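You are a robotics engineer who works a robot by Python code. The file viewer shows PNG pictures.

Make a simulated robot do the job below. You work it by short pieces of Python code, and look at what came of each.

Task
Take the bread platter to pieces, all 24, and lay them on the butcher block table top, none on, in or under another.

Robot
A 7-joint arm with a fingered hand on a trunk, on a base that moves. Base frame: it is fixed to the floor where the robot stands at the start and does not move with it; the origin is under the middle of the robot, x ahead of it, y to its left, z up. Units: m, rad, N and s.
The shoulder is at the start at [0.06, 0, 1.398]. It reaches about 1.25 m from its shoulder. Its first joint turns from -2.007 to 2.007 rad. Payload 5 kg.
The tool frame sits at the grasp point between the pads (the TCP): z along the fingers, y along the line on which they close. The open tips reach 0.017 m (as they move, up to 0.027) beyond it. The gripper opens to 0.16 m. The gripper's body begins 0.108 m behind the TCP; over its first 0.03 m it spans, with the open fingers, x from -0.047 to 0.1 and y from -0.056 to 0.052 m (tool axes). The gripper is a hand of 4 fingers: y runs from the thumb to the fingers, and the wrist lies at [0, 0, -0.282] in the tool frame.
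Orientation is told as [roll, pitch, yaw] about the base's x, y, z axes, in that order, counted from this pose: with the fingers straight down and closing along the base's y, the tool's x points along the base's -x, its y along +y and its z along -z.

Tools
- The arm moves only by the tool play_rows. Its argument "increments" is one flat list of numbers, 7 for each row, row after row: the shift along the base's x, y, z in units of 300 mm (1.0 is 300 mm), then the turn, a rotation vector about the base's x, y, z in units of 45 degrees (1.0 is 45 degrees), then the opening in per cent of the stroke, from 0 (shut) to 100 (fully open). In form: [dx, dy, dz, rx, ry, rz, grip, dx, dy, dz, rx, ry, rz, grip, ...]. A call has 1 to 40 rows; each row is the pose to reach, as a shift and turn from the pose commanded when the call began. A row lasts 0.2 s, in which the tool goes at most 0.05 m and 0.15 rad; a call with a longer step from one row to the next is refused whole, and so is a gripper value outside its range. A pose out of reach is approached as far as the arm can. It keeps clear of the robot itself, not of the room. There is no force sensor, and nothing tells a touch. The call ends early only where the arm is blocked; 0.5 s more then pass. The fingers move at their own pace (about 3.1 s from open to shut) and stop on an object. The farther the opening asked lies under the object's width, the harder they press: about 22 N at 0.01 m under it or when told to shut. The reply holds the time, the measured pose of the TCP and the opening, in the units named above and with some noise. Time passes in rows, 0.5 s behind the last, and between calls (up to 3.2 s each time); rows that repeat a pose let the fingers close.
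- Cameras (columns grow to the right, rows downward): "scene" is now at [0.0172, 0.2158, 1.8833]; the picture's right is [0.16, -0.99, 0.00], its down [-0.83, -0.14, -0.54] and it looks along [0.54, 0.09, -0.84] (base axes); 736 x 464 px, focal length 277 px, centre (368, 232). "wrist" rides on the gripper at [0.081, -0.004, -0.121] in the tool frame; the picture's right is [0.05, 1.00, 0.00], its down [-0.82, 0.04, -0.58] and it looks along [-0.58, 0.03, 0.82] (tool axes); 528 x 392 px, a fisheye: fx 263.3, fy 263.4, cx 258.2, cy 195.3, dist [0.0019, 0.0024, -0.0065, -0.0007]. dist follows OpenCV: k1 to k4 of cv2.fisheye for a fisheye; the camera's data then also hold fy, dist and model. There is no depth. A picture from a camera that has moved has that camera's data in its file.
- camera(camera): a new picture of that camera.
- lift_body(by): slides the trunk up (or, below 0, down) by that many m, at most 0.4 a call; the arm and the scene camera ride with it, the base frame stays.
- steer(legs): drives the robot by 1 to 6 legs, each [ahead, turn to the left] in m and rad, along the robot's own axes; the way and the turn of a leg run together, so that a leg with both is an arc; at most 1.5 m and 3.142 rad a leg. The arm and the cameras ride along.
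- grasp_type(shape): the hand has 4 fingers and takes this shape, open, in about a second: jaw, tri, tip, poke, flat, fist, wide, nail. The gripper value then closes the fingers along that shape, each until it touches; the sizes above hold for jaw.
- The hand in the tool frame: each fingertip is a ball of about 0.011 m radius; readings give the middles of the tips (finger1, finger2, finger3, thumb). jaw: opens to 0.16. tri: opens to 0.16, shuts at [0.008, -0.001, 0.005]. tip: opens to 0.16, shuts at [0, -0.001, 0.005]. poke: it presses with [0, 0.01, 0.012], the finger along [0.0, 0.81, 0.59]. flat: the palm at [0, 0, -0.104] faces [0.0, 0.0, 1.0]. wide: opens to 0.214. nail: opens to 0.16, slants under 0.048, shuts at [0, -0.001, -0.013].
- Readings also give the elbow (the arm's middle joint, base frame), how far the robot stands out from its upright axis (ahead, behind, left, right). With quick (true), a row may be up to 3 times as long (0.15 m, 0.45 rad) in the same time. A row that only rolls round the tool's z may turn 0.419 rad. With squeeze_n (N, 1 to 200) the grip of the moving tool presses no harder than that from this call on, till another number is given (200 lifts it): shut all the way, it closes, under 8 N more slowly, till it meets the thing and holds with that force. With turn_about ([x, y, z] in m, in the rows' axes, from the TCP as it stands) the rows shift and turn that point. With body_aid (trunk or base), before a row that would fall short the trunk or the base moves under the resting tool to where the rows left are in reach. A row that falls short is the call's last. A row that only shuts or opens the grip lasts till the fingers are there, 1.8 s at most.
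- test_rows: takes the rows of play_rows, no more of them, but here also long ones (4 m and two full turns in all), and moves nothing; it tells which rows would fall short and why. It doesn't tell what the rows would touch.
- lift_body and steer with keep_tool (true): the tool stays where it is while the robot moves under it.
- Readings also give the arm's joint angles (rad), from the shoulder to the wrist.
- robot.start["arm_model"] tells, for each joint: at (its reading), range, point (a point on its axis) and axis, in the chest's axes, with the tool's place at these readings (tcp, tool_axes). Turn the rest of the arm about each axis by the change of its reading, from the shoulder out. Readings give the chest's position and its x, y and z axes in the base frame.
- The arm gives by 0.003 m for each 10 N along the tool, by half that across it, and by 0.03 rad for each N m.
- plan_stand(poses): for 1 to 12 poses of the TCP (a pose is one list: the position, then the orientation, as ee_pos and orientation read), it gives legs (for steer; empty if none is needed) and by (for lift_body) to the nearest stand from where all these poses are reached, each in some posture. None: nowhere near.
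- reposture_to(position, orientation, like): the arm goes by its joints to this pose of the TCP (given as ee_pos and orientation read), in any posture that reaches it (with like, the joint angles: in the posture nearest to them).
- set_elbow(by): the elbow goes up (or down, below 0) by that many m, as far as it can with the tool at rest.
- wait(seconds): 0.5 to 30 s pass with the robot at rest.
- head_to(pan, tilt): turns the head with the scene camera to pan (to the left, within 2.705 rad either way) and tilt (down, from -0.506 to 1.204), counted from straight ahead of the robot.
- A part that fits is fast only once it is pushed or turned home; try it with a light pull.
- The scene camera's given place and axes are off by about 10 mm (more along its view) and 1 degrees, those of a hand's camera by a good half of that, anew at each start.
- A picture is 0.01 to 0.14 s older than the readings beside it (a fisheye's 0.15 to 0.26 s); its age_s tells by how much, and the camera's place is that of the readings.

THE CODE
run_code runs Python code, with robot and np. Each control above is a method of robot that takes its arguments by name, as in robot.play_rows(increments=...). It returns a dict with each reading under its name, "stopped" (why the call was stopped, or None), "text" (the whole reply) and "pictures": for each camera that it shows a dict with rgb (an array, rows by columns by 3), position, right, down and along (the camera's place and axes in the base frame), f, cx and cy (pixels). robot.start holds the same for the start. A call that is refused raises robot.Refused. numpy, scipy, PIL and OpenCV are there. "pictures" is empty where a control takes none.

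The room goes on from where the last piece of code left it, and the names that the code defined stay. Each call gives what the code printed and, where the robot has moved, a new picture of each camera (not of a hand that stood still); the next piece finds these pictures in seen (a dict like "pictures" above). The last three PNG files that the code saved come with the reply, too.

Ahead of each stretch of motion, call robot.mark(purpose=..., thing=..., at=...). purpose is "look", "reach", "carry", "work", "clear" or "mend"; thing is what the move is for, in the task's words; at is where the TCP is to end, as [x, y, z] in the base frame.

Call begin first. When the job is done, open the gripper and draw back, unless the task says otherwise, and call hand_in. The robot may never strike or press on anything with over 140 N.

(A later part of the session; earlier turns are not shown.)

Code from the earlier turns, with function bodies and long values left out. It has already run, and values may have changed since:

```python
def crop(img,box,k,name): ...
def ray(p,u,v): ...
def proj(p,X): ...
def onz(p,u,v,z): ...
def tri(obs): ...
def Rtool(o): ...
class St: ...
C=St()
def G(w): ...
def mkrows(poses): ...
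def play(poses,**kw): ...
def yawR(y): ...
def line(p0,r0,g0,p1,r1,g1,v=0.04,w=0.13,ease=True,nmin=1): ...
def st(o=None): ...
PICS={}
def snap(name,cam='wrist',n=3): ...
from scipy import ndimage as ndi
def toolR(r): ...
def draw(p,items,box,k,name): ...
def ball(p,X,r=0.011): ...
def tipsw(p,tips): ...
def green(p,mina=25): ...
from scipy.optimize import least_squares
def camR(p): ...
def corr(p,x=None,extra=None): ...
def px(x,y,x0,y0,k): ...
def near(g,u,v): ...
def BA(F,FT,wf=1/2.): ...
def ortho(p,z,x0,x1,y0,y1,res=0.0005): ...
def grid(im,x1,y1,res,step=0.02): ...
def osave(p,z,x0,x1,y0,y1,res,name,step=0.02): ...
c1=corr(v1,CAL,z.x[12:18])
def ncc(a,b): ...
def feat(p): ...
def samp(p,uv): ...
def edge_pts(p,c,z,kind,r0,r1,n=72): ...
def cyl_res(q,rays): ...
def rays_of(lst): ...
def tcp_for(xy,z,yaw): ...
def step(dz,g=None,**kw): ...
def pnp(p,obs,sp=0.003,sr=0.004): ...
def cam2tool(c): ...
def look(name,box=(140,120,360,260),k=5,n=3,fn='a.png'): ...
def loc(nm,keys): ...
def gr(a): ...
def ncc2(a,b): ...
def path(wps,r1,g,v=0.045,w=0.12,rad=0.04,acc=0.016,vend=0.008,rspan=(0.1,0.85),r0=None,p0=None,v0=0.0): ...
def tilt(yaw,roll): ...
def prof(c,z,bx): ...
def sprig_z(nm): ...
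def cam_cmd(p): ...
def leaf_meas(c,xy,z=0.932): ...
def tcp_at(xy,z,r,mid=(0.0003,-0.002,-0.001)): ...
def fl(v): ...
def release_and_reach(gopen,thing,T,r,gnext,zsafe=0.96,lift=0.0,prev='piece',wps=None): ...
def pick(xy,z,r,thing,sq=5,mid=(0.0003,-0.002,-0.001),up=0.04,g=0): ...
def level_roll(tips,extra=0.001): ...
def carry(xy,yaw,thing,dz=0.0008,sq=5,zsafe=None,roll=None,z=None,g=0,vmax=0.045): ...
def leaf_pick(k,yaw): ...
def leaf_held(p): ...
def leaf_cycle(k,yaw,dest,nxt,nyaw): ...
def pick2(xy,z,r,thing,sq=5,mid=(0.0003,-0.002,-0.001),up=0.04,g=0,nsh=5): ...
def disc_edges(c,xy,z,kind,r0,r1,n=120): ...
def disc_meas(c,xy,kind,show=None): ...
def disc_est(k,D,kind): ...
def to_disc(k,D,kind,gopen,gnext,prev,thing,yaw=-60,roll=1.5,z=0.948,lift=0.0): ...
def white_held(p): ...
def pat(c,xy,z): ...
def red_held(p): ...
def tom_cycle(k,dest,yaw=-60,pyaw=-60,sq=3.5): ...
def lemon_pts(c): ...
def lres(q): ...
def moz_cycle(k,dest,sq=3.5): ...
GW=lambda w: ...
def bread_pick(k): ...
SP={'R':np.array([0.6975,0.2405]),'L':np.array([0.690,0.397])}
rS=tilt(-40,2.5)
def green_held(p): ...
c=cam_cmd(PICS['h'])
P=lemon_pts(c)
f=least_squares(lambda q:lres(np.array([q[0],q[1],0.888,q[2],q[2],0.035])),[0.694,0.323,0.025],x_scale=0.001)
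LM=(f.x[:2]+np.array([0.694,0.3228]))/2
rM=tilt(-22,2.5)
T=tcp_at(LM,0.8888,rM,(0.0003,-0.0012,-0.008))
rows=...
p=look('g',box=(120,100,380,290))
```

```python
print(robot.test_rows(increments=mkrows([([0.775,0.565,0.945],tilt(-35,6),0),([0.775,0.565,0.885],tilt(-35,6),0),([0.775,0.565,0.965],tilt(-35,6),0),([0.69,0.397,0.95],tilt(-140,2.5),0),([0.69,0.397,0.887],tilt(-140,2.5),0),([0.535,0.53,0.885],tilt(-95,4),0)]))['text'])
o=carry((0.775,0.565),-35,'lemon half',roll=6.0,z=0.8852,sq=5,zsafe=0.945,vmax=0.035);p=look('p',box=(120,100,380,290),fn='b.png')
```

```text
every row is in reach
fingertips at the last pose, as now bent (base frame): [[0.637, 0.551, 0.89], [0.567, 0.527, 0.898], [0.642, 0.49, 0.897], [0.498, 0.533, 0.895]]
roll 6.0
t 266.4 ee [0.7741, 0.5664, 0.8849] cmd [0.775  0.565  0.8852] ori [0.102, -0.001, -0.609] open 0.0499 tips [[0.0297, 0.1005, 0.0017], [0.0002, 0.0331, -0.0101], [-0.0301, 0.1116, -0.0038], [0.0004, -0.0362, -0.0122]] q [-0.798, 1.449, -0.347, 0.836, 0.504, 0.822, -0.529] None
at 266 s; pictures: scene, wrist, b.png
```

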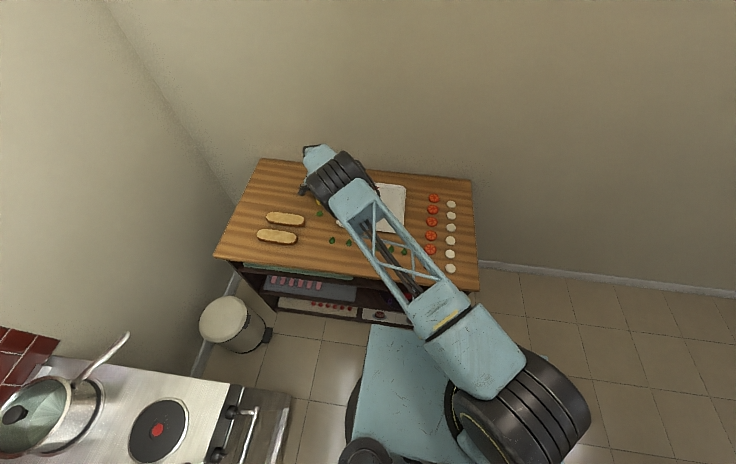

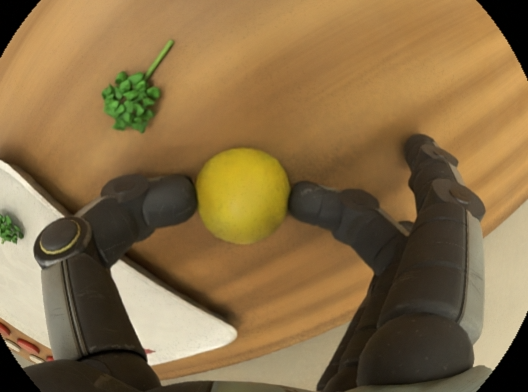

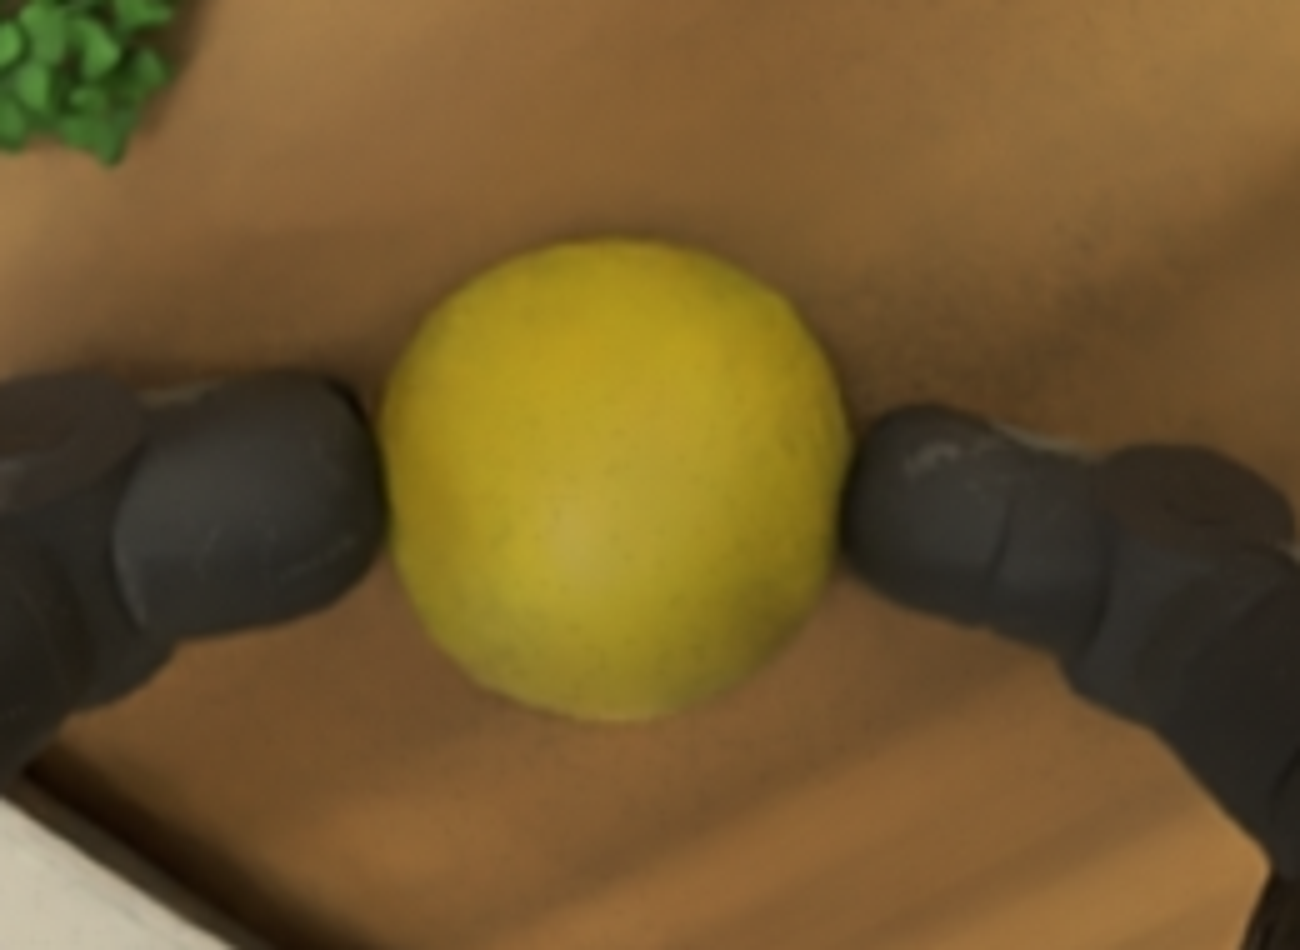

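```python
robot.mark(purpose='clear',thing='lemon half',at=[0.775,0.565,0.935])
P=C.p.copy();r=C.r
o=play([(P,r,G(0.054))])
rS=tilt(-145,2.0);T=tcp_at(SP['L'],0.922,rS)
robot.mark(purpose='reach',thing='parsley sprig',at=fl(T))
rows=[(P+[0,0,d],r,G(0.054)) for d in (0.008,0.025,0.045)]
rows+=path([[P[0]-0.005,P[1]-0.01,0.955],[T[0]+0.005,T[1]+0.01,0.955],T],rS,lambda s:G(0.054) if s<0.25 else G(0.035),w=0.14,rspan=(0.0,0.92),p0=rows[-1][0],v0=0.02)
print(len(rows))
o=play(rows);st()
p=snap('h');c=cam_cmd(p);crop(p['rgb'],(140,90,360,260),5,'a.png')
osave(c,0.894,0.64,0.73,0.35,0.46,0.000125,'b.png',0.01)
```

```text
19
t 271.9 ee [0.6903, 0.3951, 0.9231] cmd [0.6909 0.3952 0.922 ] ori [0.033, 0.005, -2.531] open 0.0345 tips [[0.0309, 0.1215, -0.0113], [0.0002, 0.0285, -0.0124], [-0.0305, 0.1249, -0.0145], [0.0004, -0.0289, -0.0141]] q [-0.993, 1.253, -0.656, 1.48, 0.958, 0.742, 0.908] None
at 272 s; pictures: scene, wrist, a.png, b.png
```

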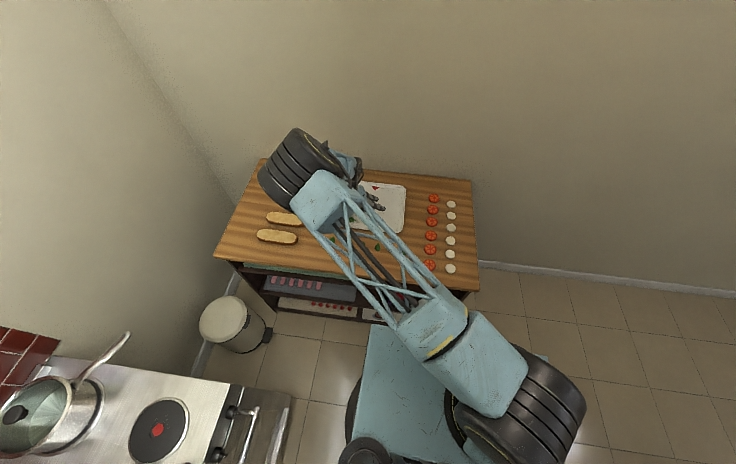

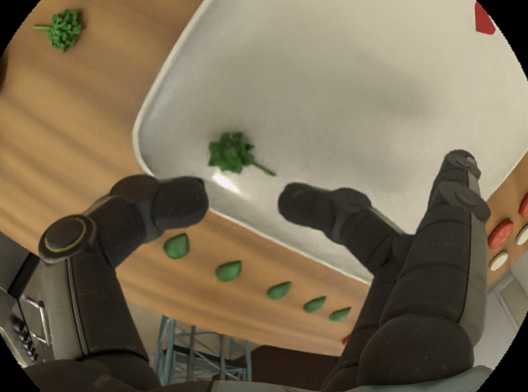

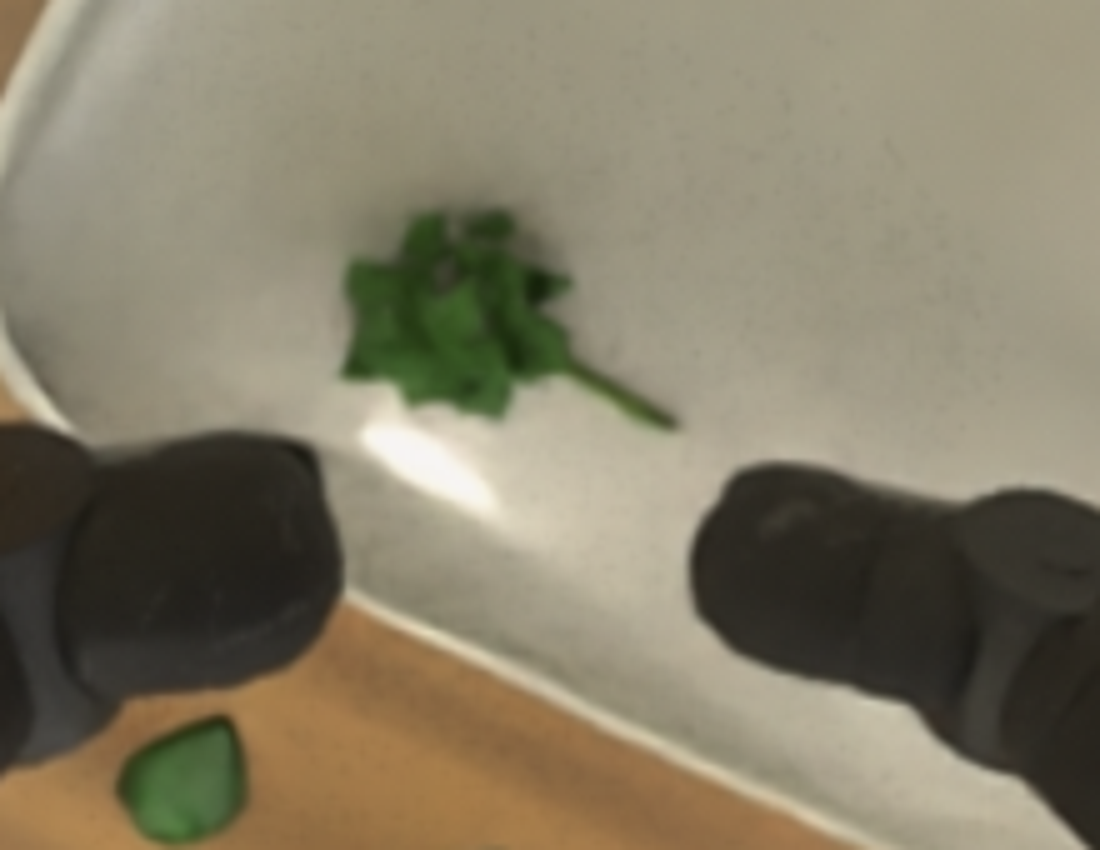

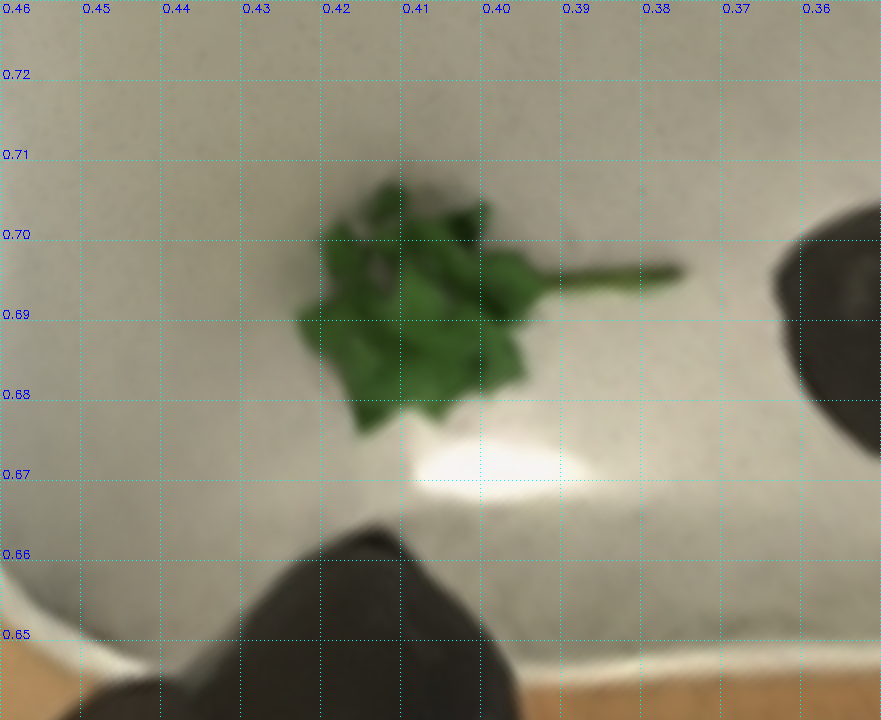

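```python
def head(c):
    res=0.0002;im=ortho(c,0.894,0.66,0.72,0.375,0.44,res).astype(float)
    m=ndi.binary_fill_holes(ndi.binary_closing(im[...,1]>1.12*im[...,0],iterations=6));m=ndi.binary_opening(m,iterations=12)
    r,cc=np.nonzero(m);return np.array([0.72-r.mean()*res,0.44-cc.mean()*res])
a=head(cam_cmd(PICS['h']));b=head(cam_cmd(PICS['hLem']));print(a,b,head(c1))
if np.linalg.norm(a-b)<0.005:
    o=pick(0.7*a+0.3*b,0.8888,rS,'parsley sprig',sq=3.5,mid=(0.0003,-0.001,-0.001),up=0.045);p=look('g');print(green_held(p))
```

```text
[0.6911 0.4075] [0.6885 0.4068] [0.6896 0.4035]
t 274.1 ee [0.6905, 0.4049, 0.889] cmd [0.6907 0.4063 0.8888] ori [0.033, 0.0, -2.528] open 0.0235 tips [[0.0299, 0.1126, -0.0043], [-0.0004, 0.0209, -0.0121], [-0.0303, 0.1165, -0.0075], [0.0003, -0.0269, -0.0145]] q [-0.995, 1.319, -0.649, 1.424, 0.983, 0.737, 0.923] None
t 275.3 ee [0.6893, 0.4064, 0.9344] cmd [0.6907 0.4063 0.9338] ori [0.033, 0.0, -2.528] open 0.0228 tips [[0.0302, 0.1086, -0.003], [-0.0004, 0.0209, -0.0121], [-0.0302, 0.1081, -0.003], [0.0003, -0.0269, -0.0145]] q [-1.011, 1.248, -0.67, 1.47, 0.948, 0.764, 0.932] None
True
at 275 s; pictures: scene, wrist, a.png
```

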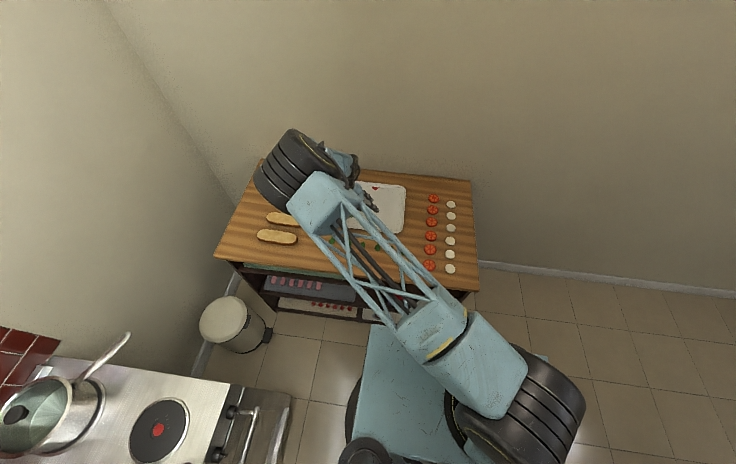

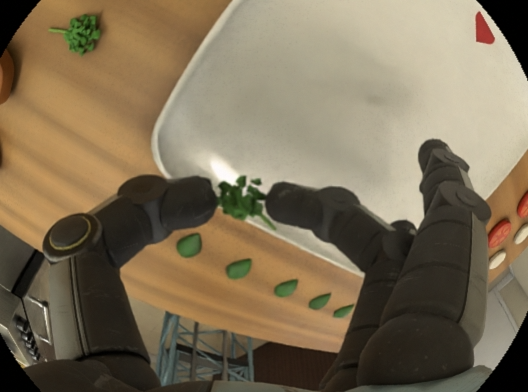

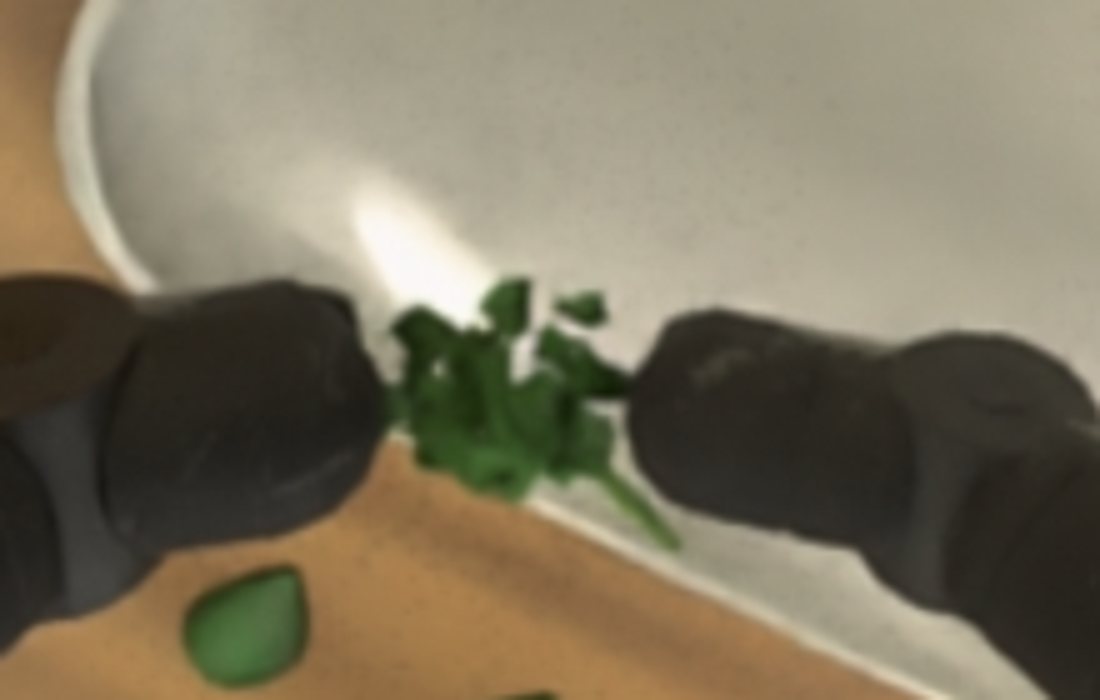

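```python
o=carry((0.535,0.532),-92,'parsley sprig',roll=4.5,z=0.8845,sq=3.5);p=look('p');print(green_held(p))
```

```text
roll 4.5
t 278.2 ee [0.5347, 0.5323, 0.8845] cmd [0.535  0.532  0.8845] ori [0.077, 0.005, -1.607] open 0.0228 tips [[0.0302, 0.1086, -0.003], [-0.0004, 0.0209, -0.0121], [-0.0302, 0.1081, -0.003], [0.0003, -0.0269, -0.0145]] q [-1.183, 1.203, -0.447, 1.585, 0.82, 0.489, 0.309] None
True
at 278 s; pictures: scene, wrist, a.png
```

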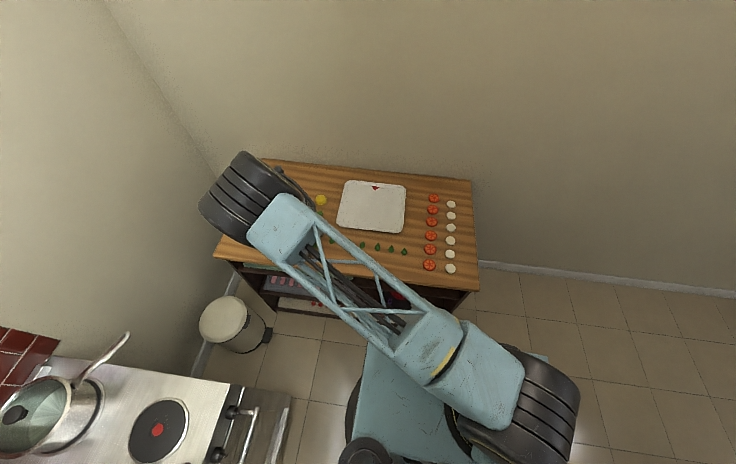

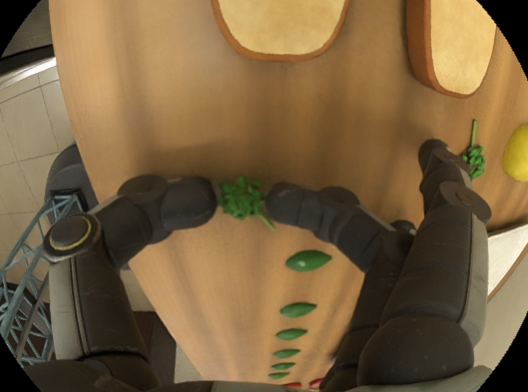

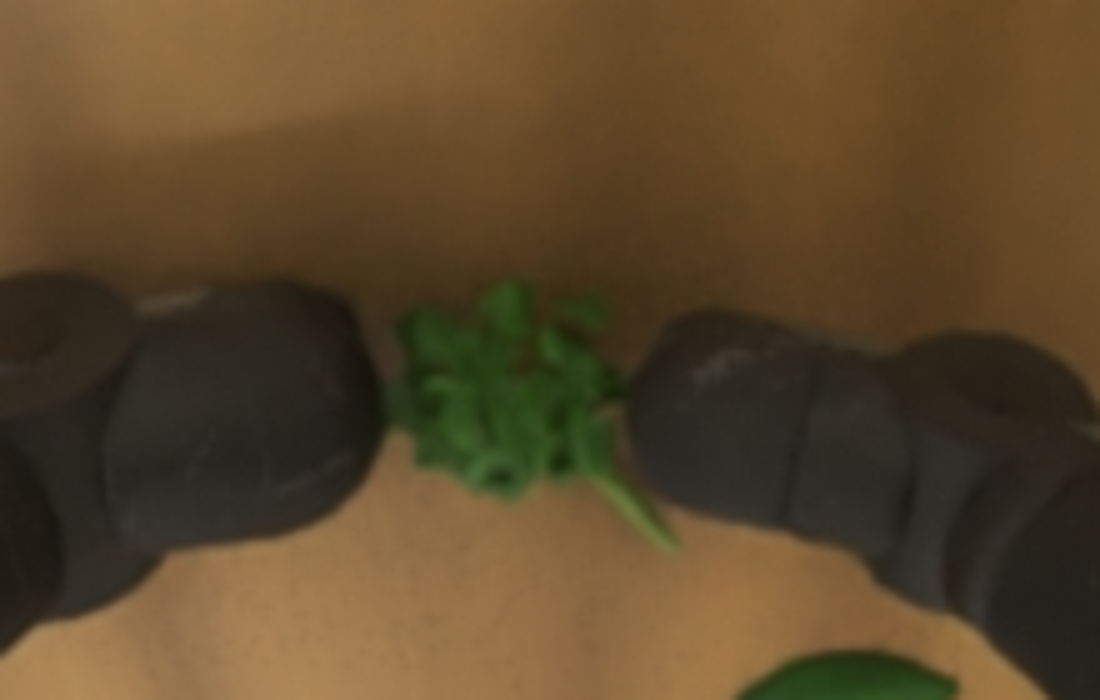

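```python
T=np.array([0.62,-0.05,1.16]);robot.mark(purpose='clear',thing='parsley sprig',at=fl(T))
P=C.p.copy();r=C.r
o=play([(P,r,G(0.04))],squeeze_n=200)
o=play(path([[P[0],P[1],1.0],T],tilt(-45,0),lambda s:G(0.04) if s<0.07 else 100.,rad=0.06));st()
sc=snap('final','scene',8);crop(sc['rgb'],(205,145,495,300),5,'a.png')
w=snap('finalw');crop(w['rgb'],(0,0,528,392),2,'b.png')
```

```text
t 284.0 ee [0.6195, -0.0503, 1.1608] cmd [ 0.62 -0.05  1.16] ori [0.001, 0.005, -0.783] open 0.1598 tips [[0.0301, 0.1242, -0.0154], [-0.0006, 0.0916, 0.0065], [-0.0299, 0.1239, -0.0153], [0.0002, -0.0931, 0.0041]] q [-0.211, 0.541, -0.368, 2.073, 0.349, 0.586, -1.189] None
at 284 s; pictures: scene, wrist, a.png, b.png
```

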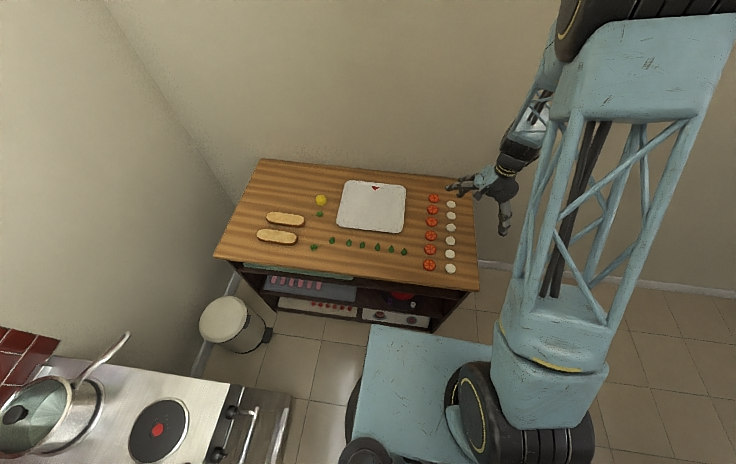

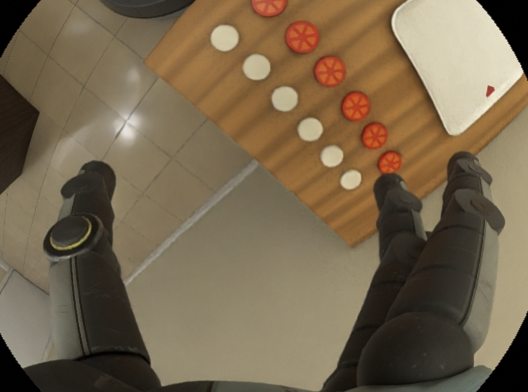

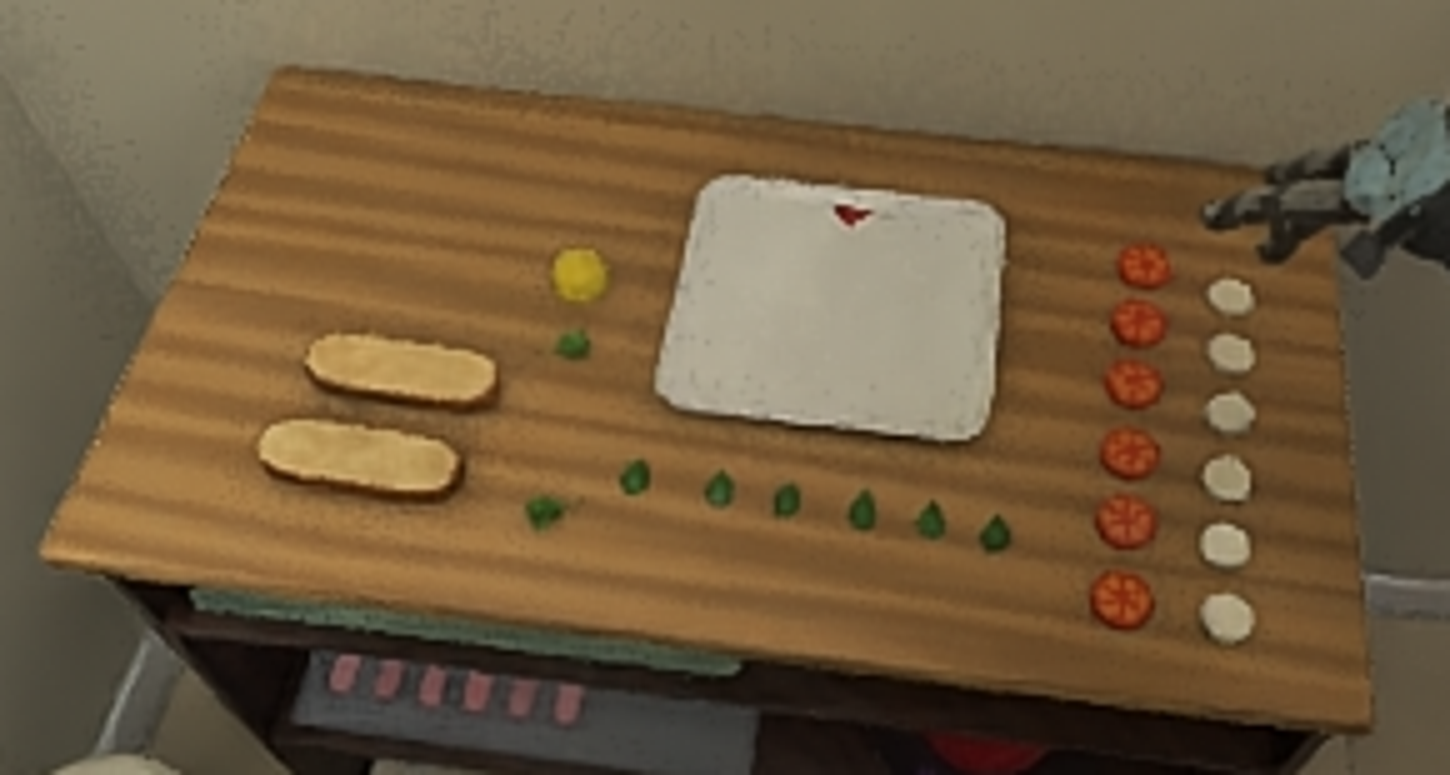

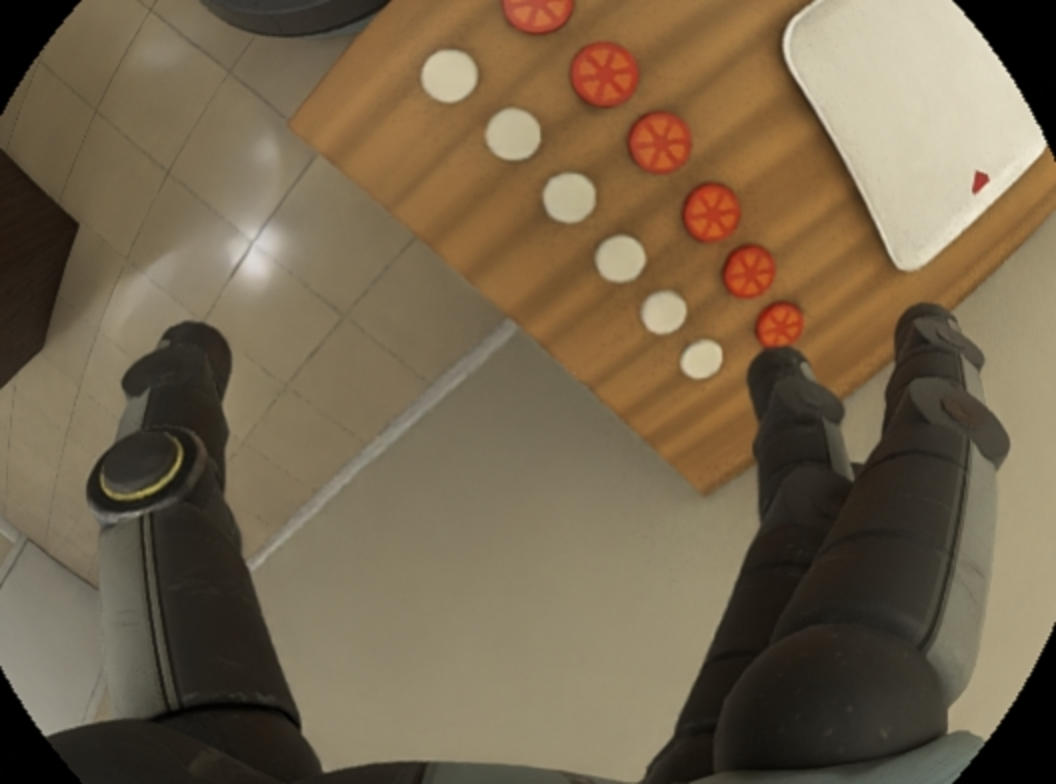

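Request:
hand_in()

```text
Handed in.
```

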